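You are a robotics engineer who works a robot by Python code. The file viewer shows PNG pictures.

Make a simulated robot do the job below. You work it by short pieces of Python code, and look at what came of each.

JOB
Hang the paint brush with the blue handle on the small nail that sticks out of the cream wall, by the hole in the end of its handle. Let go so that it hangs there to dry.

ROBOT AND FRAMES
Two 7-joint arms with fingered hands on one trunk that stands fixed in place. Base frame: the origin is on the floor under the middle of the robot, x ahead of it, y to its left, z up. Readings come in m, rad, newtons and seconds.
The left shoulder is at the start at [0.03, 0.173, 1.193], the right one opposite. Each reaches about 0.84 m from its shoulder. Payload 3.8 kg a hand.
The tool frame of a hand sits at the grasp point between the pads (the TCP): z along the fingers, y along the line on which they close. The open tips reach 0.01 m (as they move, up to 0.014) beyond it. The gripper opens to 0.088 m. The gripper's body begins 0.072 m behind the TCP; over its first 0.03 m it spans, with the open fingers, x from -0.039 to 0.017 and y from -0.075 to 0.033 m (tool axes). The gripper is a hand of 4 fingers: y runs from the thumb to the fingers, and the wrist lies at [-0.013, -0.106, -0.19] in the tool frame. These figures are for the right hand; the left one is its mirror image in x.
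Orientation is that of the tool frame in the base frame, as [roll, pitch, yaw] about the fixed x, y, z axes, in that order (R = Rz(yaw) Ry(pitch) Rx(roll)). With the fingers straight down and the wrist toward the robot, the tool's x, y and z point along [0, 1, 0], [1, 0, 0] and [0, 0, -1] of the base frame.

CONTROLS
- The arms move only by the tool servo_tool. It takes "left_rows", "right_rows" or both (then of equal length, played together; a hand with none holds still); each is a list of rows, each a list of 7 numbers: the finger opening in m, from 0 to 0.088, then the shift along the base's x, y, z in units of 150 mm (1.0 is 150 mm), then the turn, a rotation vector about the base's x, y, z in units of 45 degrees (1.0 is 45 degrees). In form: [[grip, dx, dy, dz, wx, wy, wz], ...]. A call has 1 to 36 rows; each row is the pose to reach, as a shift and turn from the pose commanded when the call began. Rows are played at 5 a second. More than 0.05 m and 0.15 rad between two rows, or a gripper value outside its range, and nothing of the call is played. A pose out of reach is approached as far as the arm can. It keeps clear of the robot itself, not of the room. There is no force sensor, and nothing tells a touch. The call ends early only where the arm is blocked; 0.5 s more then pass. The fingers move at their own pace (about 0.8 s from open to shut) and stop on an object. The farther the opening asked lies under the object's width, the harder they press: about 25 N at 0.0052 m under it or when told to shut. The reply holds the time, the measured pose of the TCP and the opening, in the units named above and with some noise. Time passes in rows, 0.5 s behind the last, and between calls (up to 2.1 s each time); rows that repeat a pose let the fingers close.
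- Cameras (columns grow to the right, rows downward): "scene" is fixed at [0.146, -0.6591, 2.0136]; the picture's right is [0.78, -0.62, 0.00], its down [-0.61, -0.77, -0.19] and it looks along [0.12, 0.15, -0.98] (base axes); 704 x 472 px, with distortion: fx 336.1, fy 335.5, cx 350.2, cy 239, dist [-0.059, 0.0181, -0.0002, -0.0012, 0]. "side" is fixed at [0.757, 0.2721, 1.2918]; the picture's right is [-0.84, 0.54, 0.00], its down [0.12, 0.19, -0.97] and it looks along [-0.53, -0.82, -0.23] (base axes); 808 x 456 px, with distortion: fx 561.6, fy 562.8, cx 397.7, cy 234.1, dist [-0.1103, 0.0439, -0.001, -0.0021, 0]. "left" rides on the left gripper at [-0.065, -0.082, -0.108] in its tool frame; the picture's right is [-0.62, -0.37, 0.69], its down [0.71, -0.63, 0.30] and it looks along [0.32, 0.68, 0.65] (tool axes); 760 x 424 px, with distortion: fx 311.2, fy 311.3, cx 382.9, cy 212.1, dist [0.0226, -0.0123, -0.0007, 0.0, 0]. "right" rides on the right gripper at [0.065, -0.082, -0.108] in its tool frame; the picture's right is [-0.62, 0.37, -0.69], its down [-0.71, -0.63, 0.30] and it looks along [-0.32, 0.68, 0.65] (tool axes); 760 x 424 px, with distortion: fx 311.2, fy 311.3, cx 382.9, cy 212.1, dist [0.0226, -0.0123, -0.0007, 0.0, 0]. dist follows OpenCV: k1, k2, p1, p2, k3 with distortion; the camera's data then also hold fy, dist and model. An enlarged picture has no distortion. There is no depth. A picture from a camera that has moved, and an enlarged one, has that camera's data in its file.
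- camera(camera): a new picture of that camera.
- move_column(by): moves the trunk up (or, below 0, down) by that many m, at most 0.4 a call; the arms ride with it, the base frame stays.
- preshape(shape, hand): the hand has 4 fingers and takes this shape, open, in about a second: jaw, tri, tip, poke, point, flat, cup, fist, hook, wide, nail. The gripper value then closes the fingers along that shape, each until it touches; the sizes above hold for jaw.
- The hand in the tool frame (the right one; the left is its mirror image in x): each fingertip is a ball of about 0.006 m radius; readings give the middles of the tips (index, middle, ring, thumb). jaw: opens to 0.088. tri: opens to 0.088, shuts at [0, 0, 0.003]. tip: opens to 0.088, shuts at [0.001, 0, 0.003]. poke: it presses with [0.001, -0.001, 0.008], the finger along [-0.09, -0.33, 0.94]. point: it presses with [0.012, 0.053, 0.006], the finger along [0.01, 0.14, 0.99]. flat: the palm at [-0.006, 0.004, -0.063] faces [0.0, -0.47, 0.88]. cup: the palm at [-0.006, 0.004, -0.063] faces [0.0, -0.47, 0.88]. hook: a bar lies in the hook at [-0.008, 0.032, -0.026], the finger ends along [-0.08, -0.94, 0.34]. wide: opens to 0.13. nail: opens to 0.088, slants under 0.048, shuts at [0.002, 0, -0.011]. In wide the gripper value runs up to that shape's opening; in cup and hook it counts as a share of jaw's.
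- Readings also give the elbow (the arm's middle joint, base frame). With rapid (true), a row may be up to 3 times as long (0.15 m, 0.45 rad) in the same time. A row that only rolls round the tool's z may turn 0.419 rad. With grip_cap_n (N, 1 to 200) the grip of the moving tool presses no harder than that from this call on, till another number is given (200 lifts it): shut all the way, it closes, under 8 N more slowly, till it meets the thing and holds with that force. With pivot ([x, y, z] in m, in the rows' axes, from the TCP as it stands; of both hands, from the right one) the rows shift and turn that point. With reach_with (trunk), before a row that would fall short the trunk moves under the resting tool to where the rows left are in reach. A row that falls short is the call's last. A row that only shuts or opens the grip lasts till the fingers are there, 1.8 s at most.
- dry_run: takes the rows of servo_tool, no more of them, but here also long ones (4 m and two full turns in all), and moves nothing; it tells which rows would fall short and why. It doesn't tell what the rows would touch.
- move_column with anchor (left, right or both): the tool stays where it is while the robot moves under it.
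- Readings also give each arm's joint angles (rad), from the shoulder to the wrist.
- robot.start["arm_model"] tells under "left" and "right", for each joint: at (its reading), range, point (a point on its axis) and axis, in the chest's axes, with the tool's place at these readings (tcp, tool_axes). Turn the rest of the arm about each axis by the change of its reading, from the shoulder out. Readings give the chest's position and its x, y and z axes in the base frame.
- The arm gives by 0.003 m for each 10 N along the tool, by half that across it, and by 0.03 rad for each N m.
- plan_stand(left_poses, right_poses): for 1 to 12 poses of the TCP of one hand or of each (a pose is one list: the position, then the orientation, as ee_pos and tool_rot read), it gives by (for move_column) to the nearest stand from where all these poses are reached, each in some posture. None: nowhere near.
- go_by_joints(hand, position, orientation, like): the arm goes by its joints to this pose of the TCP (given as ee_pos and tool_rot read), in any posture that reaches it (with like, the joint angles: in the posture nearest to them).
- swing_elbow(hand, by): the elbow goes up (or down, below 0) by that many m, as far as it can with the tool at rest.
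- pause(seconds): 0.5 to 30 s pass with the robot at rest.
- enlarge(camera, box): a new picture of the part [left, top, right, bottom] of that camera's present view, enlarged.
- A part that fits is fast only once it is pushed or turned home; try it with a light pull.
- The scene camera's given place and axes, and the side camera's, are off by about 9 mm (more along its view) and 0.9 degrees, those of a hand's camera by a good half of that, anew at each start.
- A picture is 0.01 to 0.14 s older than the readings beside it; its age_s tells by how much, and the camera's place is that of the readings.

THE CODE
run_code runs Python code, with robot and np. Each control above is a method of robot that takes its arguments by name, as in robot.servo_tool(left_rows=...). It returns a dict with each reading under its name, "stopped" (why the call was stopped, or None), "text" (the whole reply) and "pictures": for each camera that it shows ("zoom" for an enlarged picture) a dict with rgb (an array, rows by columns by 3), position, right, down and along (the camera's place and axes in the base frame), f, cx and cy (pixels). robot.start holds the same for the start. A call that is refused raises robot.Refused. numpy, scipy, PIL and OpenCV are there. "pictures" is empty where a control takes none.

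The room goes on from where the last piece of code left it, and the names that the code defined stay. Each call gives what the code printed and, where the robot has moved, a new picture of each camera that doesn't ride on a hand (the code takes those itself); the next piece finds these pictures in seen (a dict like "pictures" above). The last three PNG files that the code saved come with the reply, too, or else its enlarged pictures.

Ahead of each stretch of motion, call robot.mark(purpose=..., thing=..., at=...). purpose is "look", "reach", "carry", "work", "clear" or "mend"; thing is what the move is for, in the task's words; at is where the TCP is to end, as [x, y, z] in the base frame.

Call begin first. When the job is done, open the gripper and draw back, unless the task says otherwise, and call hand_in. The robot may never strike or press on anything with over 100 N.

Request:
begin()

```text
The code runs in /workdir/runs/start0.
time_s: 0.0
left_ee_pos: [0.4251, -0.0522, 1.2007]
left_tool_rot: [-3.141, -0.001, 1.572]
left_grip_width: 0.0876
left_shape: jaw
left_fingertips: [[-0.0053, 0.0492, 0.0016], [0.0093, 0.0498, 0.0035], [0.0227, 0.05, 0.0004], [-0.0006, -0.0494, 0.0013]]
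left_joint angles: [-0.817, 0.377, -0.082, 1.932, -0.979, 0.782, 1.332]
left_elbow: [0.138, 0.1706, 1.5014]
right_ee_pos: [0.0388, -0.5436, 1.1192]
right_tool_rot: [-3.142, 0.0, 1.571]
right_grip_width: 0.0877
right_shape: jaw
right_fingertips: [[0.0044, 0.0493, 0.002], [-0.009, 0.0499, 0.0031], [-0.0233, 0.0503, 0.0002], [0.0, -0.0494, 0.0013]]
right_joint angles: [1.737, 0.035, -0.134, 1.927, 0.785, 1.201, -2.295]
right_elbow: [0.0184, -0.3278, 1.477]
trunk travel left (down, up): [-0.2, 0.39]
chest position: [-0.0008, -0.0006, 1.193]
chest axes: [[1.0, 0.0002, -0.0001], [-0.0002, 1.0, 0.0001], [0.0001, -0.0001, 1.0]]
at 0 s; pictures: scene, side
```

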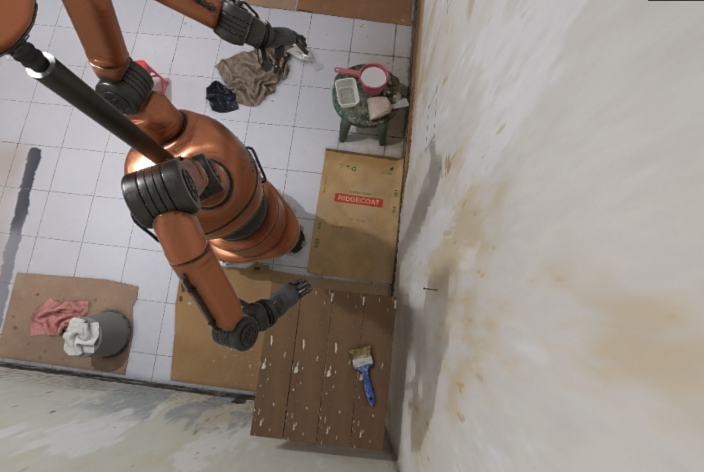

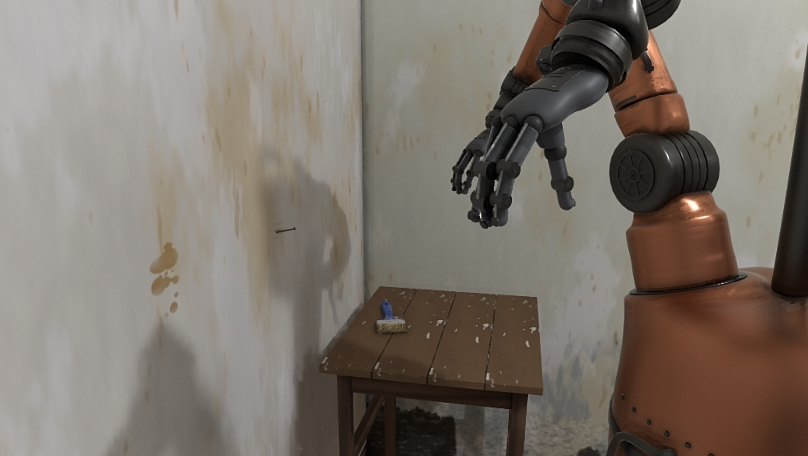

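```python
import numpy as np, cv2, json
from PIL import Image
print(robot.start.keys())
for k,v in robot.start['pictures'].items():
    print(k,{a:(b if a!='rgb' else b.shape) for a,b in v.items()})
print(robot.start['arm_model'])
Z={}
def zoom(cam,box,name):
    r=robot.enlarge(camera=cam,box=box)
    p=r['pictures']['zoom']; Z[name]=p
    Image.fromarray(p['rgb']).save(name+'.png')
    print(name,{a:(b if a!='rgb' else b.shape) for a,b in p.items()})
    return p
zoom('scene',[325,335,405,415],'sc_brush')
zoom('scene',[400,265,460,310],'sc_nail')
zoom('side',[255,205,320,255],'si_nail')
```

```text
dict_keys(['stopped', 'text', 'time_s', 'left_ee_pos', 'left_tool_rot', 'left_grip_width', 'left_shape', 'left_fingertips', 'left_joint angles', 'left_elbow', 'right_ee_pos', 'right_tool_rot', 'right_grip_width', 'right_shape', 'right_fingertips', 'right_joint angles', 'right_elbow', 'trunk travel left (down, up)', 'chest position', 'chest axes', 'pictures', 'arm_model'])
scene {'position': array([ 0.146 , -0.6591,  2.0136]), 'right': array([ 0.7821, -0.6232,  0.    ]), 'down': array([-0.612 , -0.768 , -0.1887]), 'along': array([ 0.1176,  0.1476, -0.982 ]), 'f': 336.1, 'cx': 350.2, 'cy': 239.0, 'fy': 335.5, 'dist': array([-0.059 ,  0.0181, -0.0002, -0.0012,  0.    ]), 'model': 'radial', 'age_s': 0.132, 'rgb': (472, 704, 3)}
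right {'position': array([-0.0437, -0.4819,  1.2271]), 'right': array([ 0.3692, -0.6196,  0.6926]), 'down': array([-0.6301, -0.7147, -0.3035]), 'along': array([ 0.6831, -0.3244, -0.6543]), 'f': 311.2, 'cx': 382.9, 'cy': 212.1, 'fy': 311.3, 'dist': array([ 0.0226, -0.0123, -0.0007,  0.    ,  0.    ]), 'model': 'radial', 'age_s': 0.111, 'rgb': (424, 760, 3)}
left {'position': array([ 0.3437, -0.1168,  1.3095]), 'right': array([-0.3679, -0.6208, -0.6923]), 'down': array([-0.6313,  0.7134, -0.3041]), 'along': array([ 0.6827,  0.3252, -0.6544]), 'f': 311.2, 'cx': 382.9, 'cy': 212.1, 'fy': 311.3, 'dist': array([ 0.0226, -0.0123, -0.0007,  0.    ,  0.    ]), 'model': 'radial', 'age_s': 0.11, 'rgb': (424, 760, 3)}
side {'position': array([0.757 , 0.2721, 1.2918]), 'right': array([-0.8403,  0.5421,  0.    ]), 'down': array([ 0.1246,  0.1931, -0.9732]), 'along': array([-0.5276, -0.8178, -0.2298]), 'f': 561.6, 'cx': 397.7, 'cy': 234.1, 'fy': 562.8, 'dist': array([-0.1103,  0.0439, -0.001 , -0.0021,  0.    ]), 'model': 'radial', 'age_s': 0.122, 'rgb': (456, 808, 3)}
{'left': {'at': [-0.81629, 0.37664, -0.08221, 1.93278, -0.97861, 0.78278, 1.33186], 'range': [[-2.25147, 2.25147], [-1.46608, 2.05949], [-2.56563, 2.56563], [0.03491, 2.56563], [-2.86234, 2.86234], [-2.00713, 2.00713], [-3.00197, 3.00197]], 'point': [[0.0299, 0.1194, -0.1483], [0.0299, 0.1736, 0.0002], [0.0542, 0.1801, 0.0936], [0.1357, 0.1702, 0.3068], [0.2061, 0.0983, 0.2929], [0.3195, -0.0404, 0.1988], [0.3617, -0.0404, 0.1429]], 'axis': [[-0.0001, 0.343, 0.9393], [0.7287, 0.6433, -0.2349], [-0.2518, -0.0673, -0.9655], [0.674, 0.7037, -0.2248], [-0.5604, 0.6853, 0.4652], [0.7756, 0.2371, 0.585], [-0.6022, 0.0002, 0.7984]], 'slides': [False, False, False, False, False, False, False], 'tcp': [0.4255, -0.0531, 0.009], 'tool_axes':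 [[-0.0003, 1.0, -0.0005], [1.0, 0.0003, 0.0005], [0.0005, -0.0005, -1.0]]}, 'right': {'at': [1.73608, 0.03526, -0.13526, 1.92632, 0.78557, 1.20096, -2.29424], 'range': [[-2.25147, 2.25147], [-1.46608, 2.05949], [-2.56563, 2.56563], [0.03491, 2.56563], [-2.86234, 2.86234], [-2.00713, 2.00713], [-3.00197, 3.00197]], 'point': [[0.0299, -0.1191, -0.1483], [0.0299, -0.1733, 0.0003], [0.0293, -0.2096, 0.0899], [0.0174, -0.3256, 0.2864], [-0.0126, -0.4156, 0.2499], [-0.0683, -0.557, 0.1163], [-0.0262, -0.557, 0.0604]], 'axis': [[0.0001, 0.3428, -0.9394], [0.9864, -0.1546, -0.0563], [-0.0059, -0.3752, 0.9269], [0.9552, -0.2764, -0.1058], [-0.2753, -0.6989, -0.6601], [0.5986, -0.6619, 0.4512], [0.6019, 0.0, -0.7986]], 'slides': [False, False, False, False, False, False, False], 'tcp': [0.0376, -0.5445, -0.0735], 'tool_axes': [[-0.0001, 1.0, -0.0001], [1.0, 0.0001, 0.0001], [0.0001, -0.0001, -1.0]]}}
sc_brush {'position': array([ 0.146 , -0.6591,  2.0136]), 'right': array([ 0.7821, -0.6232,  0.    ]), 'down': array([-0.612 , -0.768 , -0.1887]), 'along': array([ 0.1176,  0.1476, -0.982 ]), 'f': 1923.5, 'cx': 265.0, 'cy': -553.5, 'age_s': 0.132, 'rgb': (474, 704, 3)}
sc_nail {'position': array([ 0.146 , -0.6591,  2.0136]), 'right': array([ 0.7821, -0.6232,  0.    ]), 'down': array([-0.612 , -0.768 , -0.1887]), 'along': array([ 0.1176,  0.1476, -0.982 ]), 'f': 3478.8, 'cx': -480.4, 'cy': -270.3, 'age_s': 0.132, 'rgb': (474, 704, 3)}
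si_nail {'position': array([0.757 , 0.2721, 1.2918]), 'right': array([-0.8403,  0.5421,  0.    ]), 'down': array([ 0.1246,  0.1931, -0.9732]), 'along': array([-0.5276, -0.8178, -0.2298]), 'f': 5099.9, 'cx': 1408.6, 'cy': 264.7, 'age_s': 0.122, 'rgb': (455, 808, 3)}
at 0 s; pictures: sc_brush.png, sc_nail.png, si_nail.png
```

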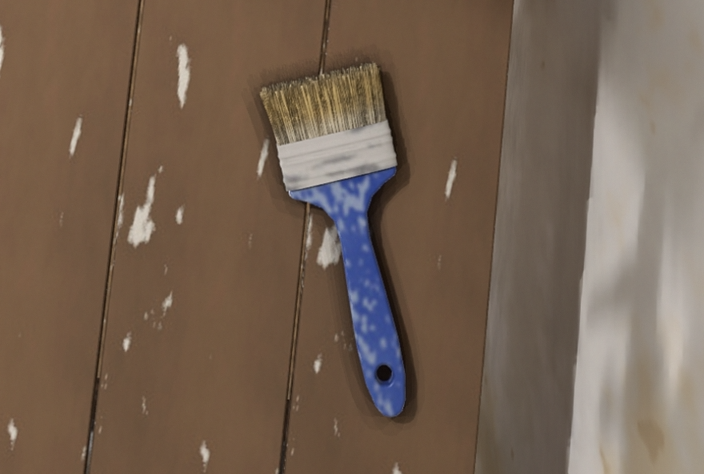

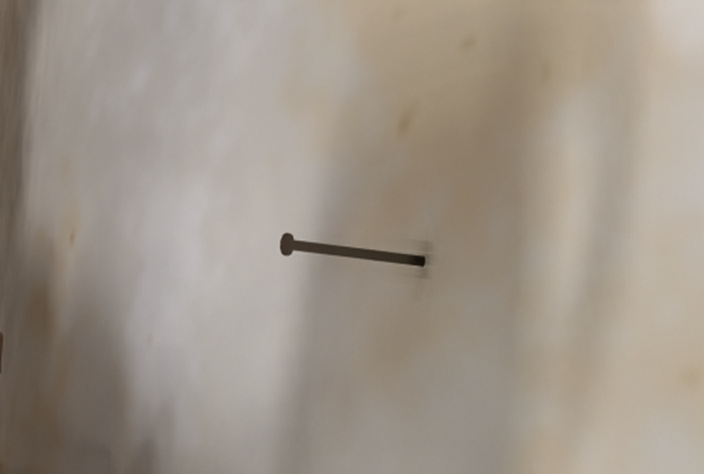

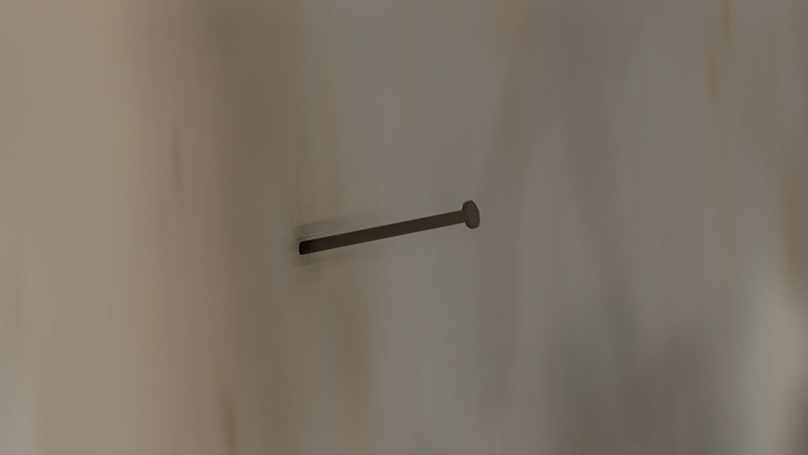

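```python
zoom('side',[355,285,430,345],'si_brush')
r=robot.camera(camera='right'); R0=r['pictures']['right']; Image.fromarray(R0['rgb']).save('r0.png')
r=robot.camera(camera='left'); L0=r['pictures']['left']; Image.fromarray(L0['rgb']).save('l0.png')
```

```text
si_brush {'position': array([0.757 , 0.2721, 1.2918]), 'right': array([-0.8403,  0.5421,  0.    ]), 'down': array([ 0.1246,  0.1931, -0.9732]), 'along': array([-0.5276, -0.8178, -0.2298]), 'f': 4232.5, 'cx': 442.9, 'cy': -383.3, 'age_s': 0.122, 'rgb': (455, 808, 3)}
at 0 s; pictures: si_brush.png, r0.png, l0.png
```

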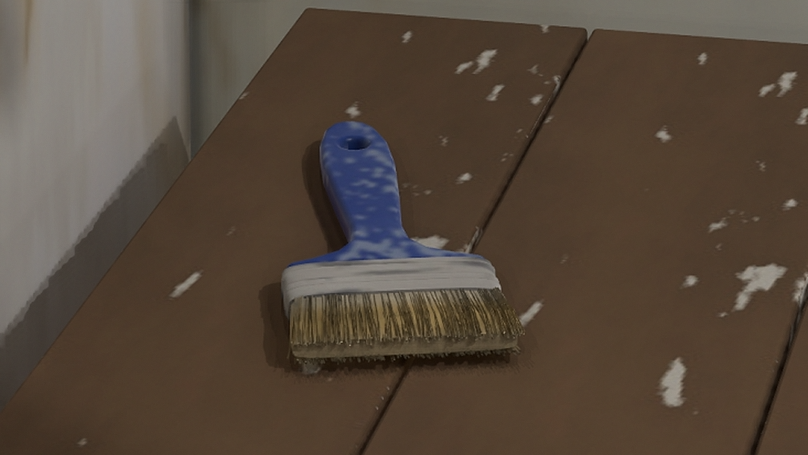

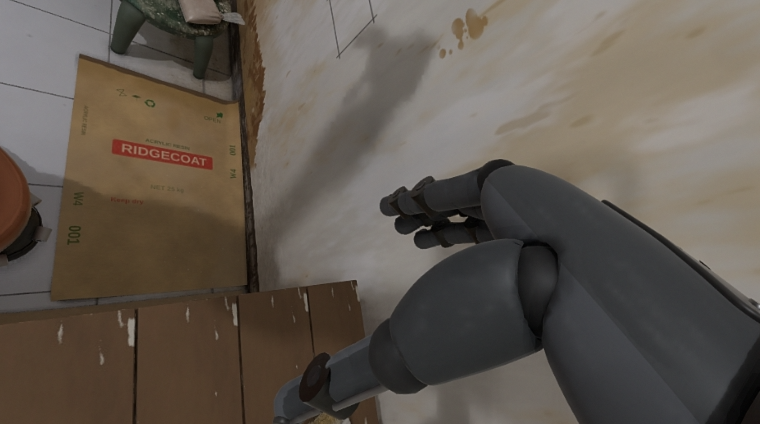

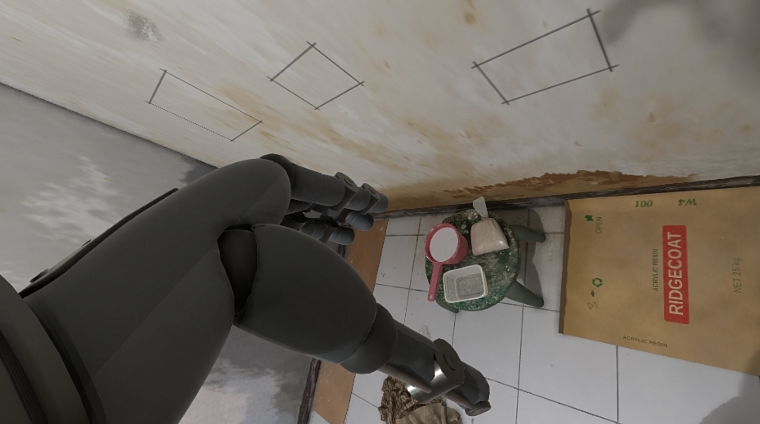

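```python
def ray(p,u,v):
    if 'dist' in p:
        K=np.array([[p['f'],0,p['cx']],[0,p.get('fy',p['f']),p['cy']],[0,0,1]])
        x,y=cv2.undistortPoints(np.array([[[u,v]]],float),K,np.array(p['dist'],float))[0,0]
    else:
        x=(u-p['cx'])/p['f']; y=(v-p['cy'])/p.get('fy',p['f'])
    d=np.array(p['along'])+x*np.array(p['right'])+y*np.array(p['down'])
    return np.array(p['position'],float),d/np.linalg.norm(d)
def tri(*obs):
    A=np.zeros((3,3));b=np.zeros(3);rs=[]
    for p,u,v in obs:
        o,d=ray(p,u,v);M=np.eye(3)-np.outer(d,d);A+=M;b+=M@o;rs.append((o,M))
    X=np.linalg.solve(A,b)
    return X,[round(float(np.linalg.norm(M@(X-o))),4) for o,M in rs]
def proj(p,X):
    d=np.array(X)-p['position'];c=np.array([d@p['right'],d@p['down'],d@p['along']])
    K=np.array([[p['f'],0,p['cx']],[0,p.get('fy',p['f']),p['cy']],[0,0,1]])
    uv,_=cv2.projectPoints(c[None],np.zeros(3),np.zeros(3),K,np.array(p.get('dist',np.zeros(5)),float))
    return uv[0,0]
def onz(p,u,v,z):
    o,d=ray(p,u,v);return o+d*(z-o[2])/d[2]
np.set_printoptions(precision=4,suppress=True)
print('head',tri((Z['sc_nail'],287,244),(Z['si_nail'],471,214)))
print('base',tri((Z['sc_nail'],424,261),(Z['si_nail'],301,248)))
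print('hole',tri((Z['sc_brush'],384,373),(Z['si_brush'],354,143)))
print('end',tri((Z['sc_brush'],394,416),(Z['si_brush'],349,123)))
print('ferr wall back',tri((Z['sc_brush'],396,167),(Z['si_brush'],285,266)))
print('ferr rob back',tri((Z['sc_brush'],288,191),(Z['si_brush'],487,259)))
print('ferr wall fr',tri((Z['sc_brush'],388,121),(Z['si_brush'],294,297)))
print('ferr rob fr',tri((Z['sc_brush'],278,146),(Z['si_brush'],499,290)))
print('br wall',tri((Z['sc_brush'],377,63),(Z['si_brush'],294,347)))
print('br rob',tri((Z['sc_brush'],261,89),(Z['si_brush'],520,337)))
S=robot.start['pictures']
print('tbl corners')
for a,b in [((396,297),(319,368)),((384,450),(380,287)),((251,435),(537,297))]:
    print(tri((S['scene'],*a),(S['side'],*b)))
```

```text
head (array([ 0.3375, -0.7583,  1.0451]), [0.0, 0.0])
base (array([ 0.3662, -0.7866,  1.0355]), [0.0001, 0.0001])
hole (array([-0.0047, -0.9664,  0.7519]), [0.0009, 0.0009])
end (array([-0.016 , -0.9892,  0.7504]), [0.0004, 0.0004])
ferr wall back (array([ 0.0769, -0.8783,  0.752 ]), [0.001, 0.001])
ferr rob back (array([ 0.0155, -0.8477,  0.7515]), [0.0012, 0.0012])
ferr wall fr (array([ 0.0894, -0.8535,  0.7523]), [0.0001, 0.0001])
ferr rob fr (array([ 0.0271, -0.8229,  0.7515]), [0.001, 0.001])
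br wall (array([ 0.1066, -0.823 ,  0.7495]), [0.0008, 0.0008])
br rob (array([ 0.0402, -0.7901,  0.7495]), [0.0015, 0.0015])
tbl corners
(array([ 0.2976, -0.7497,  0.7326]), [0.0024, 0.0024])
(array([-0.0815, -1.1321,  0.7399]), [0.0025, 0.0025])
(array([-0.4185, -0.8019,  0.7394]), [0.0017, 0.0017])
at 0 s; pictures: none, as the robot has not moved
```

```python
from scipy.spatial.transform import Rotation as Rot
from scipy.optimize import least_squares
AM=robot.start['arm_model']['right']
q0=np.array(AM['at']);PT=np.array(AM['point']);AX=np.array(AM['axis']);AX/=np.linalg.norm(AX,axis=1)[:,None];RG=np.array(AM['range'])
T0=np.array(AM['tcp']);R00=Rot.from_matrix(np.array(AM['tool_axes']).T).as_matrix()
def fk(q,h=1.193):
    R=np.eye(3);t=np.zeros(3);pts=[]
    for i in range(7):
        pts.append(R@PT[i]+t)
        Ri=Rot.from_rotvec(AX[i]*(q[i]-q0[i])).as_matrix()
        t=R@(PT[i]-Ri@PT[i])+t;R=R@Ri
    o=np.array([0,0,h])
    return R@T0+t+o,R@R00,np.array(pts)+o
def ik(p,R,qi,h,w=0.01):
    def f(q):
        a,b,_=fk(q,h)
        return np.r_[(a-p)*10,Rot.from_matrix(b@R.T).as_rotvec()*2,w*(q-qi)]
    s=least_squares(f,np.clip(qi,RG[:,0]+.03,RG[:,1]-.03),bounds=(RG[:,0]+.02,RG[:,1]-.02))
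    return s.x,np.linalg.norm(s.fun[:3])/10,np.linalg.norm(s.fun[3:6])/2
up=np.array([0,0,1.])
def unit(v): v=np.array(v,float);return v/np.linalg.norm(v)
b=unit([0.439,0.898,0])
def toolR(b,nrm,th):
    th=np.radians(th)
    z=-np.sin(th)*b-np.cos(th)*nrm;x=np.cos(th)*b-np.sin(th)*nrm
    return np.c_[x,np.cross(z,x),z]
G=np.array([0.053,-0.848,0.745])
for th in [0,5,10,15,20,25]:
    q,e1,e2=ik(G,toolR(b,up,th),q0,0.993)
    print(th,q,round(e1,4),round(e2,4),fk(q,0.993)[2][3])
    print('   ',robot.plan_stand(right_poses=[list(G)+list(Rot.from_matrix(toolR(b,up,th)).as_euler('xyz'))])['text'])
head=np.array([0.3375,-0.7583,1.0451]);nb=np.array([0.3662,-0.7866,1.0355]);na=unit(head-nb)
bh=unit(-up-(-up@na)*na)
qg=ik(G,toolR(b,up,15),q0,0.993)[0]
for h in [0.993,1.1,1.193]:
  for d in [0.04,-0.025]:
    P=head+d*na+0.13*bh
    q,e1,e2=ik(P,toolR(bh,na,15),qg,h);print(h,d,P,q,round(e1,4),round(e2,4),fk(q,h)[2][3],fk(q,h)[2][5])
```

```text
0 [ 1.6792  1.2081 -0.1196  0.2296  0.825   1.1561 -1.4553] 0.0107 0.0564 [-0.0084 -0.494   0.9631]
    by: None
5 [ 1.6692  1.206  -0.1391  0.2329  0.8283  1.1212 -1.4948] 0.0034 0.0176 [-0.0059 -0.4943  0.9637]
    by: None
10 [ 1.6378  1.0541 -0.1422  0.557   0.8912  0.9496 -1.6857] 0.0 0.0002 [ 0.0048 -0.4961  1.0126]
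    by: None
15 [ 1.6214  0.9544 -0.1206  0.778   0.9569  0.7932 -1.8601] 0.0 0.0001 [ 0.0112 -0.493   1.0445]
    by: None
20 [ 1.6202  0.8898 -0.0814  0.9295  1.0311  0.6585 -2.0298] 0.0 0.0 [ 0.0134 -0.4892  1.0649]
    by: -0.2
25 [ 1.6358  0.8434 -0.0201  1.0494  1.1287  0.5332 -2.2237] 0.0 0.0 [ 0.0119 -0.4855  1.0794]
    by: -0.2
0.993 0.04 [ 0.2883 -0.7098  0.9279] [ 2.2035  1.5571  1.8896  1.5933 -0.4062  0.5397 -2.982 ] 0.0 0.0001 [-0.1335 -0.4414  0.9119] [ 0.0787 -0.6518  0.9351]
0.993 -0.025 [ 0.3334 -0.7542  0.9128] [ 1.9798  1.5795  1.9445  1.3029 -0.509   0.6368 -2.982 ] 0.0 0.0002 [-0.0681 -0.467   0.8968] [ 0.1237 -0.6962  0.9201]
1.1 0.04 [ 0.2883 -0.7098  0.9279] [ 2.0915  1.9052  2.0277  1.4659 -0.7763  0.7246 -2.982 ] 0.0 0.0002 [-0.0965 -0.4092  0.9171] [ 0.0787 -0.6518  0.9352]
1.1 -0.025 [ 0.3334 -0.7542  0.9128] [ 1.7795  1.9545  2.3519  1.1369 -1.0354  0.9129 -2.982 ] 0.0001 0.0006 [-0.0093 -0.428   0.9034] [ 0.1237 -0.6961  0.9202]
1.193 0.04 [ 0.2883 -0.7098  0.9279] [ 2.0191  2.0395  2.0888  1.3345 -0.9537  0.8177 -2.982 ] 0.0082 0.1015 [-0.0704 -0.3914  0.9752] [ 0.082  -0.6492  0.9633]
1.193 -0.025 [ 0.3334 -0.7542  0.9128] [ 1.71    2.0395  2.436   1.0188 -1.196   0.9622 -2.982 ] 0.0115 0.1315 [ 0.0111 -0.4135  0.9761] [ 0.1276 -0.6889  0.9559]
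at 0 s; pictures: scene, side
```

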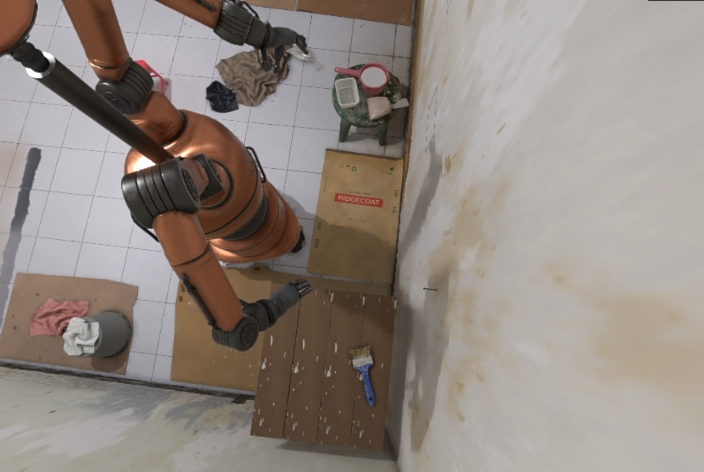

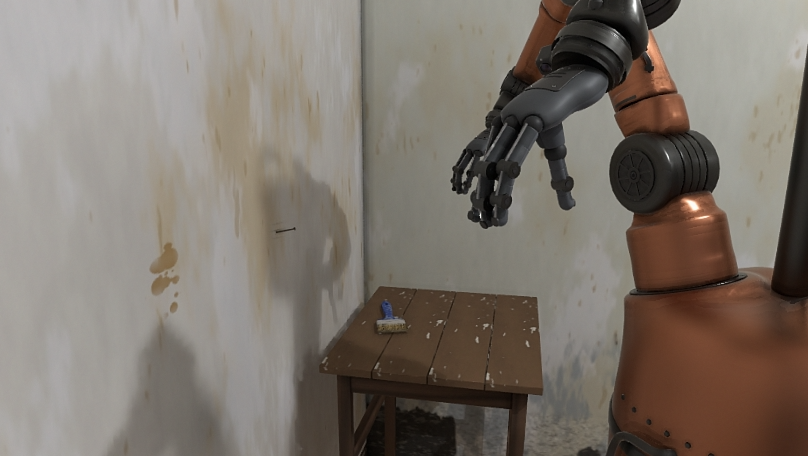

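```python
def pose(r,side='right'):
    return np.array(r[side+'_ee_pos']),Rot.from_euler('xyz',r[side+'_tool_rot']).as_matrix()
def tips(r,side='right'):
    p,R=pose(r,side);return p+np.array(r[side+'_fingertips'])@R.T
def overlay(name,pts,out=None):
    p=Z[name];im=p['rgb'].copy()
    for i,X in enumerate(pts):
        u,v=proj(p,X);cv2.drawMarker(im,(int(round(u)),int(round(v))),(0,255,0),cv2.MARKER_CROSS,8,1);cv2.putText(im,str(i),(int(u)+5,int(v)-5),0,0.4,(0,255,0),1)
    Image.fromarray(im).save((out or name)+'.png')
st=robot.start
zoom('scene',[240,265,330,325],'sc_rh0');overlay('sc_rh0',tips(st))
zoom('side',[430,120,590,240],'si_h0');overlay('si_h0',np.r_[tips(st),tips(st,'left')])
zoom('scene',[245,15,335,75],'sc_lh0');overlay('sc_lh0',tips(st,'left'))
```

```text
sc_rh0 {'position': array([ 0.146 , -0.6591,  2.0136]), 'right': array([ 0.7821, -0.6232,  0.    ]), 'down': array([-0.612 , -0.768 , -0.1887]), 'along': array([ 0.1176,  0.1476, -0.982 ]), 'f': 2602.6, 'cx': 860.6, 'cy': -200.9, 'age_s': 0.132, 'rgb': (474, 704, 3)}
si_h0 {'position': array([0.757 , 0.2721, 1.2918]), 'right': array([-0.8403,  0.5421,  0.    ]), 'down': array([ 0.1246,  0.1931, -0.9732]), 'along': array([-0.5276, -0.8178, -0.2298]), 'f': 2098.0, 'cx': -22.5, 'cy': 432.6, 'age_s': 0.122, 'rgb': (455, 808, 3)}
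sc_lh0 {'position': array([ 0.146 , -0.6591,  2.0136]), 'right': array([ 0.7821, -0.6232,  0.    ]), 'down': array([-0.612 , -0.768 , -0.1887]), 'along': array([ 0.1176,  0.1476, -0.982 ]), 'f': 2482.2, 'cx': 806.6, 'cy': 1702.7, 'age_s': 0.132, 'rgb': (474, 704, 3)}
at 0 s; pictures: sc_rh0.png, si_h0.png, sc_lh0.png
```

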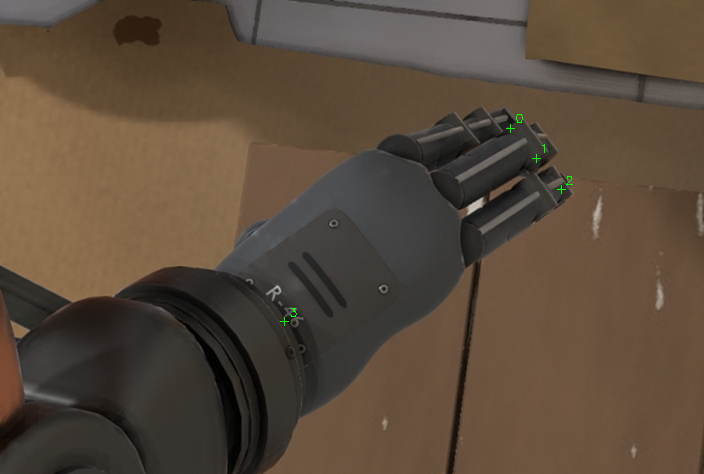

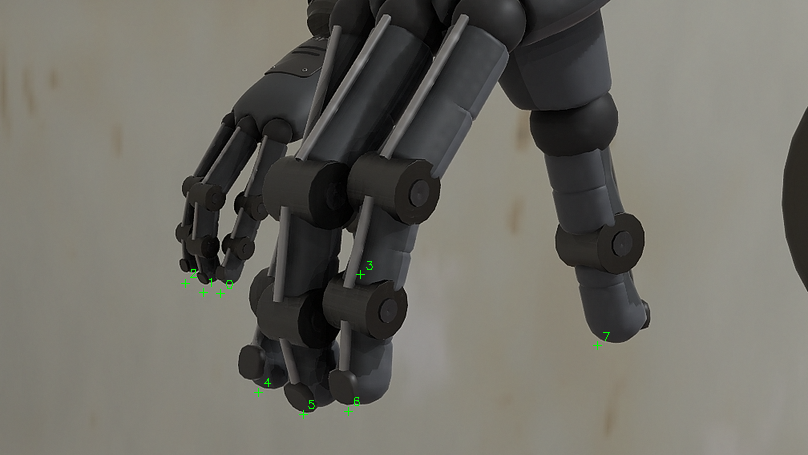

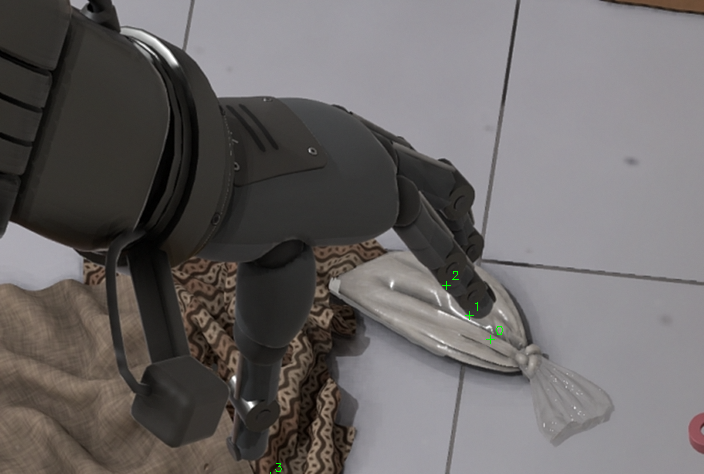

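```python
rng=np.random.default_rng(0)
def scan(P,R,h,n=120):
    out=[]
    for k in range(n):
        qi=rng.uniform(RG[:,0],RG[:,1])
        q,e1,e2=ik(P,R,qi,h,w=0.002)
        if e1<5e-4 and e2<3e-3:
            m=np.min(np.minimum(q-RG[:,0],RG[:,1]-q))
            out.append((m,q,fk(q,h)[2][3]))
    return sorted(out,key=lambda a:-a[0])
for th in [15,25]:
  for h in [0.993]:
    P=head+0.0*na+0.13*bh+[0,0,-0.01]
    o=scan(P,toolR(bh,na,th),h,100)
    print('th',th,'h',h)
    for sg in [1,-1]:
        oo=[a for a in o if a[1][5]*sg>0]
        for a in sorted(oo,key=lambda a:a[1][2])[::max(1,len(oo)//10)]: print(sg,round(a[0],2),a[1].round(2),a[2].round(3))
```

```text
th 15 h 0.993
1 0.02 [ 1.05  1.95 -2.55  1.42 -2.16  1.71 -2.7 ] [ 0.166 -0.405  0.811]
1 0.3 [-1.04 -1.17 -1.76  1.42  0.69  0.65  2.5 ] [-0.09  -0.474  1.011]
1 0.22 [ 0.89  0.89 -0.92  1.42  2.29  1.79  2.41] [ 0.175 -0.446  1.091]
1 0.68 [1.49 0.7  0.12 1.42 1.71 1.33 2.2 ] [ 0.052 -0.47   1.123]
1 0.37 [1.88 0.83 0.77 1.42 1.35 1.01 2.21] [-0.025 -0.477  1.094]
1 0.32 [1.93 0.87 0.88 1.42 1.27 0.95 2.23] [-0.038 -0.477  1.084]
1 0.14 [2.11 1.29 1.53 1.42 0.39 0.59 2.69] [-0.099 -0.47   0.979]
1 0.02 [ 2.06  1.6   1.92  1.42 -0.49  0.6  -2.98] [-0.093 -0.456  0.893]
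1 0.02 [ 2.06  1.6   1.92  1.42 -0.49  0.6  -2.98] [-0.093 -0.456  0.893]
1 0.02 [-2.09 -0.77  2.55  1.42  2.07  1.64  2.3 ] [ 0.135 -0.456  1.114]
-1 0.02 [ 1.05  1.95 -2.55  1.42  0.98 -1.71  0.44] [ 0.166 -0.405  0.812]
-1 0.43 [-1.09 -1.04 -1.95  1.42 -2.17 -0.76 -0.8 ] [-0.073 -0.477  1.045]
-1 0.28 [-1.04 -1.19 -1.74  1.42 -2.5  -0.64 -0.61] [-0.092 -0.474  1.005]
-1 0.02 [-1.03 -1.32 -1.57  1.42 -2.84 -0.57 -0.39] [-0.101 -0.469  0.97 ]
-1 0.02 [ 0.74  1.18 -1.4   1.42 -0.38 -1.99 -0.45] [ 0.228 -0.428  1.024]
-1 0.12 [ 0.8   1.01 -1.14  1.42 -0.67 -1.89 -0.63] [ 0.202 -0.438  1.066]
-1 0.47 [ 1.19  0.73 -0.36  1.42 -1.2  -1.53 -0.89] [ 0.106 -0.461  1.122]
-1 0.64 [ 1.61  0.72  0.31  1.42 -1.52 -1.24 -0.95] [ 0.03  -0.472  1.119]
-1 0.3 [ 1.95  0.89  0.92  1.42 -1.9  -0.92 -0.9 ] [-0.043 -0.477  1.08 ]
-1 0.15 [ 2.1   1.18  1.4   1.42 -2.49 -0.64 -0.62] [-0.092 -0.474  1.007]
-1 0.24 [ 2.01  1.71  2.08  1.42  2.36 -0.68  0.34] [-0.079 -0.449  0.862]
-1 0.02 [-2.09 -0.77  2.55  1.42 -1.07 -1.64 -0.84] [ 0.135 -0.456  1.114]
th 25 h 0.993
1 0.02 [ 1.07  2.   -2.55  1.37 -2.    1.63 -2.86] [ 0.16  -0.397  0.798]
1 0.02 [ 0.91  1.86 -2.23  1.37 -2.27  1.82 -2.98] [ 0.201 -0.399  0.836]
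1 0.29 [-1.09 -1.18 -1.88  1.37  0.93  0.82  2.18] [-0.079 -0.479  1.003]
1 0.02 [-1.06 -1.45 -1.51  1.37  0.33  0.65  2.54] [-0.096 -0.466  0.931]
1 0.38 [ 1.26  0.8  -0.27  1.37  1.99  1.62  2.1 ] [ 0.099 -0.472  1.098]
1 0.46 [1.8  0.87 0.64 1.37 1.49 1.2  2.02] [-0.009 -0.484  1.077]
1 0.18 [2.07 1.55 1.77 1.37 0.04 0.62 2.73] [-0.094 -0.459  0.902]
1 0.02 [ 2.03  1.69  1.95  1.37 -0.33  0.65  2.98] [-0.083 -0.45   0.867]
1 0.02 [ 1.9   1.89  2.29  1.37 -0.87  0.79 -2.98] [-0.047 -0.433  0.815]
1 0.02 [ 1.9   1.89  2.29  1.37 -0.87  0.79 -2.98] [-0.047 -0.433  0.815]
-1 0.02 [-1.37 -0.86 -2.55  1.37 -1.62 -1.22 -1.12] [-0.004 -0.484  1.08 ]
-1 0.24 [-1.08 -1.23 -1.81  1.37 -2.31 -0.78 -0.91] [-0.085 -0.477  0.99 ]
-1 0.1 [-1.06 -1.37 -1.62  1.37 -2.61 -0.68 -0.73] [-0.094 -0.47   0.953]
-1 0.02 [ 0.83  1.1  -1.14  1.37 -0.48 -1.99 -0.7 ] [ 0.205 -0.443  1.037]
-1 0.02 [ 0.83  1.1  -1.14  1.37 -0.48 -1.99 -0.7 ] [ 0.205 -0.443  1.037]
-1 0.2 [ 1.01  0.89 -0.7   1.37 -0.88 -1.81 -0.93] [ 0.152 -0.461  1.082]
-1 0.54 [ 1.47  0.78  0.09  1.37 -1.34 -1.47 -1.1 ] [ 0.057 -0.479  1.099]
-1 0.63 [ 1.59  0.8   0.28  1.37 -1.44 -1.38 -1.12] [ 0.035 -0.481  1.095]
-1 0.08 [ 2.08  1.44  1.61  1.37 -2.79 -0.65 -0.62] [-0.096 -0.466  0.934]
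-1 0.02 [-2.23 -0.98  2.22  1.37 -0.7  -1.9  -0.83] [ 0.179 -0.452  1.064]
at 0 s; pictures: none, as the robot has not moved
```

```python
zoom('right',[365,165,475,260],'r0_tips');overlay('r0_tips',tips(st),'o1')
zoom('right',[250,340,380,424],'r0_thumb');overlay('r0_thumb',tips(st),'o2')
zoom('side',[440,160,490,205],'si_rt0');overlay('si_rt0',tips(st),'o3')
```

```text
r0_tips {'position': array([-0.0437, -0.4819,  1.2271]), 'right': array([ 0.3692, -0.6196,  0.6926]), 'down': array([-0.6301, -0.7147, -0.3035]), 'along': array([ 0.6831, -0.3244, -0.6543]), 'f': 1381.5, 'cx': 215.5, 'cy': 208.8, 'age_s': 0.111, 'rgb': (422, 760, 3)}
r0_thumb {'position': array([-0.0437, -0.4819,  1.2271]), 'right': array([ 0.3692, -0.6196,  0.6926]), 'down': array([-0.6301, -0.7147, -0.3035]), 'along': array([ 0.6831, -0.3244, -0.6543]), 'f': 1575.0, 'cx': 721.5, 'cy': -643.7, 'age_s': 0.111, 'rgb': (422, 760, 3)}
si_rt0 {'position': array([0.757 , 0.2721, 1.2918]), 'right': array([-0.8403,  0.5421,  0.    ]), 'down': array([ 0.1246,  0.1931, -0.9732]), 'along': array([-0.5276, -0.8178, -0.2298]), 'f': 5654.4, 'cx': -276.4, 'cy': 747.9, 'age_s': 0.122, 'rgb': (455, 808, 3)}
at 0 s; pictures: o2.png, si_rt0.png, o3.png
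```

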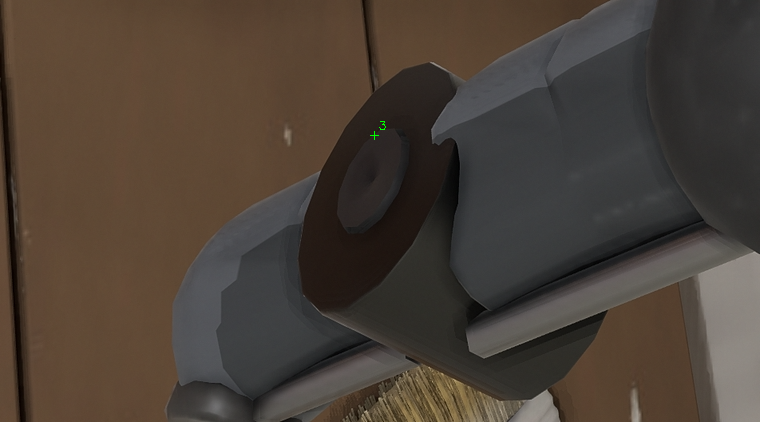

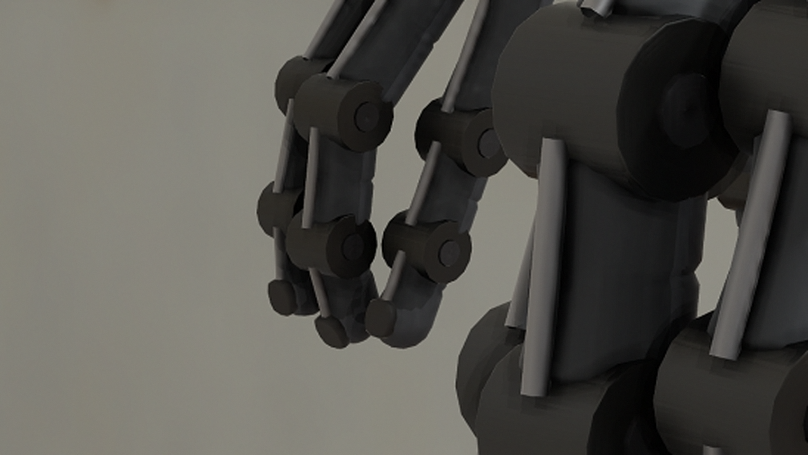

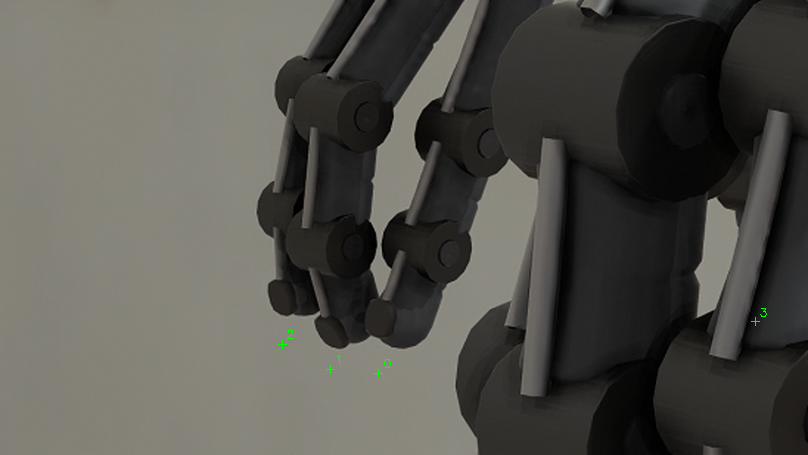

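View /workdir/runs/start0/o1.png

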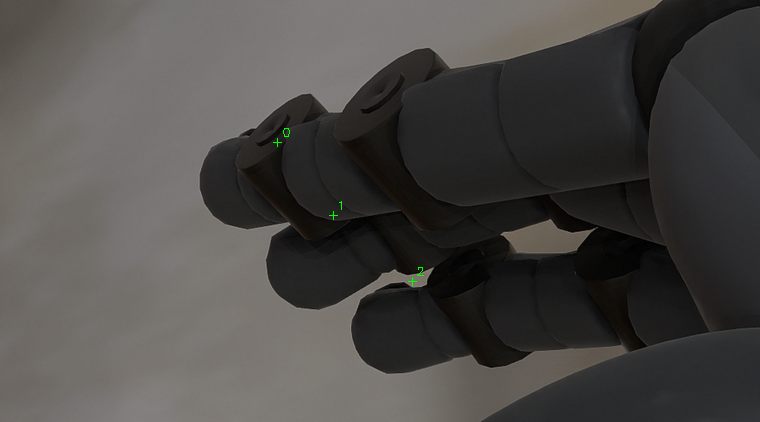

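```python
robot.mark(purpose='reach',thing='paint brush with the blue handle',at=[0.039,-0.544,0.919])
r1=robot.move_column(by=-0.2);print(r1['text'])
r=robot.camera(camera='right'); R1=r['pictures']['right']; Image.fromarray(R1['rgb']).save('r1.png');print(r['text'])
```

```text
time_s: 3.0
left_ee_pos: [0.426, -0.0545, 1.0027]
left_tool_rot: [-3.141, -0.001, 1.572]
left_grip_width: 0.0876
left_shape: jaw
left_fingertips: [[-0.0053, 0.0492, 0.0016], [0.0093, 0.0498, 0.0035], [0.0227, 0.05, 0.0004], [-0.0006, -0.0494, 0.0013]]
left_joint angles: [-0.819, 0.379, -0.086, 1.934, -0.979, 0.78, 1.335]
left_elbow: [0.1354, 0.1725, 1.3021]
right_ee_pos: [0.0389, -0.5458, 0.9196]
right_tool_rot: [-3.142, 0.0, 1.571]
right_grip_width: 0.0877
right_shape: jaw
right_fingertips: [[0.0044, 0.0493, 0.002], [-0.009, 0.0499, 0.0031], [-0.0233, 0.0503, 0.0002], [0.0, -0.0494, 0.0013]]
right_joint angles: [1.773, 0.037, -0.096, 1.927, 0.785, 1.197, -2.295]
right_elbow: [0.0164, -0.327, 1.2833]
trunk travel left (down, up): [0.0, 0.59]
chest position: [-0.0005, -0.0002, 0.9939]
chest axes: [[1.0, 0.0, -0.0001], [0.0, 1.0, 0.0002], [0.0001, -0.0002, 1.0]]
taken
at 3 s; pictures: scene, side, r1.png
```

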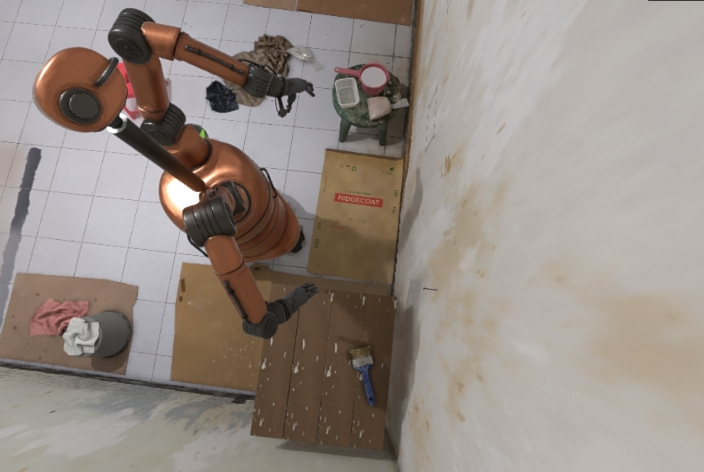

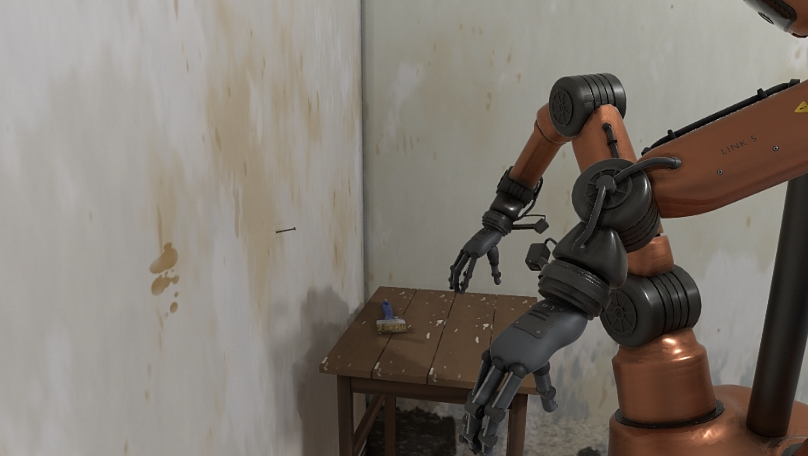

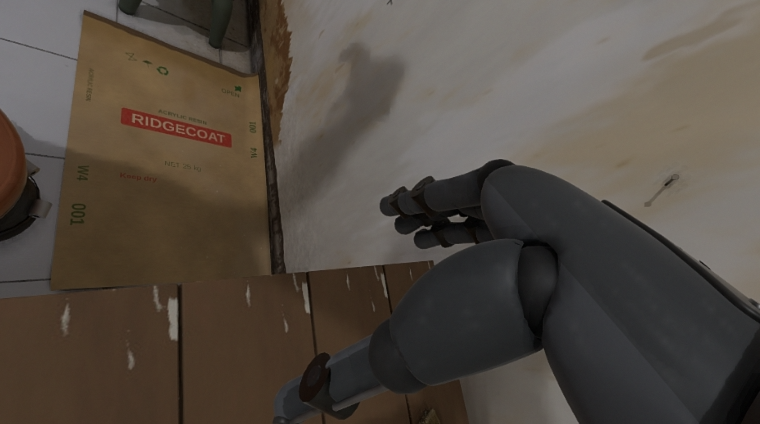

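```python
zoom('right',[630,160,700,220],'r1_nail')
zoom('side',[440,245,515,300],'si_rt1')
zoom('scene',[280,272,330,312],'sc_rt1')
```

```text
r1_nail {'position': array([-0.0436, -0.4814,  1.0289]), 'right': array([ 0.3682, -0.6197,  0.6931]), 'down': array([-0.6307, -0.7143, -0.3035]), 'along': array([ 0.6831, -0.3254, -0.6538]), 'f': 2202.8, 'cx': -1597.1, 'cy': 364.3, 'age_s': 0.125, 'rgb': (422, 760, 3)}
si_rt1 {'position': array([0.757 , 0.2721, 1.2918]), 'right': array([-0.8403,  0.5421,  0.    ]), 'down': array([ 0.1246,  0.1931, -0.9732]), 'along': array([-0.5276, -0.8178, -0.2298]), 'f': 4614.9, 'cx': -256.0, 'cy': -89.6, 'age_s': 0.136, 'rgb': (455, 808, 3)}
sc_rt1 {'position': array([ 0.146 , -0.6591,  2.0136]), 'right': array([ 0.7821, -0.6232,  0.    ]), 'down': array([-0.612 , -0.768 , -0.1887]), 'along': array([ 0.1176,  0.1476, -0.982 ]), 'f': 3940.2, 'cx': 883.8, 'cy': -387.9, 'age_s': 0.113, 'rgb': (474, 704, 3)}
at 3 s; pictures: r1_nail.png, si_rt1.png, sc_rt1.png
```

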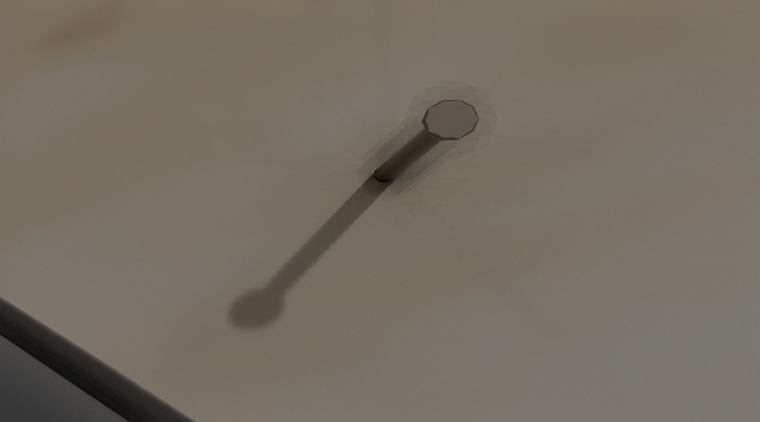

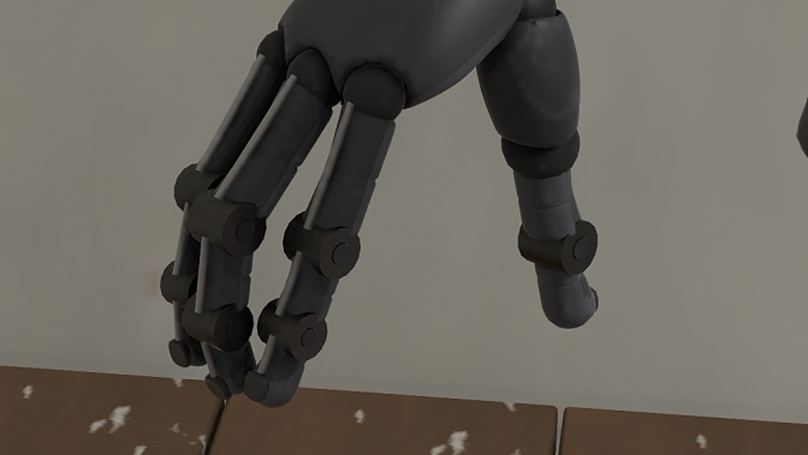

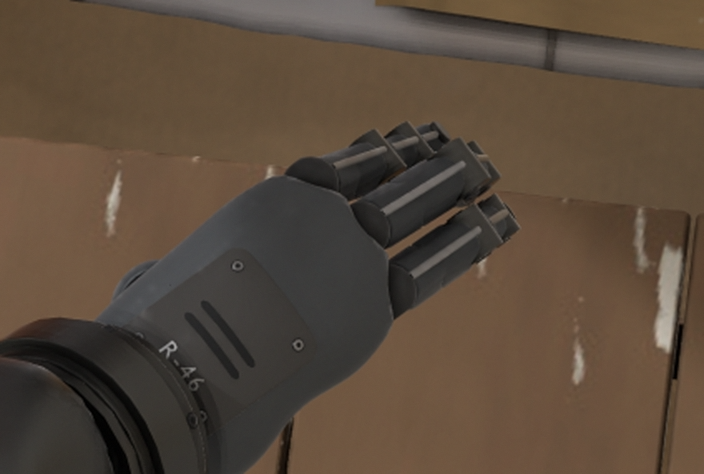

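```python
zoom('right',[30,240,450,400],'r1_tab')
zoom('side',[310,330,480,400],'si_tab')
zoom('scene',[300,280,405,350],'sc_tab')
```

```text
r1_tab {'position': array([-0.0436, -0.4814,  1.0289]), 'right': array([ 0.3682, -0.6197,  0.6931]), 'down': array([-0.6307, -0.7143, -0.3035]), 'along': array([ 0.6831, -0.3254, -0.6538]), 'f': 564.7, 'cx': 638.2, 'cy': 30.7, 'age_s': 0.125, 'rgb': (422, 760, 3)}
si_tab {'position': array([0.757 , 0.2721, 1.2918]), 'right': array([-0.8403,  0.5421,  0.    ]), 'down': array([ 0.1246,  0.1931, -0.9732]), 'along': array([-0.5276, -0.8178, -0.2298]), 'f': 2636.7, 'cx': 415.8, 'cy': -391.8, 'age_s': 0.136, 'rgb': (455, 808, 3)}
sc_tab {'position': array([ 0.146 , -0.6591,  2.0136]), 'right': array([ 0.7821, -0.6232,  0.    ]), 'down': array([-0.612 , -0.768 , -0.1887]), 'along': array([ 0.1176,  0.1476, -0.982 ]), 'f': 2236.4, 'cx': 336.1, 'cy': -273.2, 'age_s': 0.113, 'rgb': (474, 704, 3)}
at 3 s; pictures: r1_tab.png, si_tab.png, sc_tab.png
```

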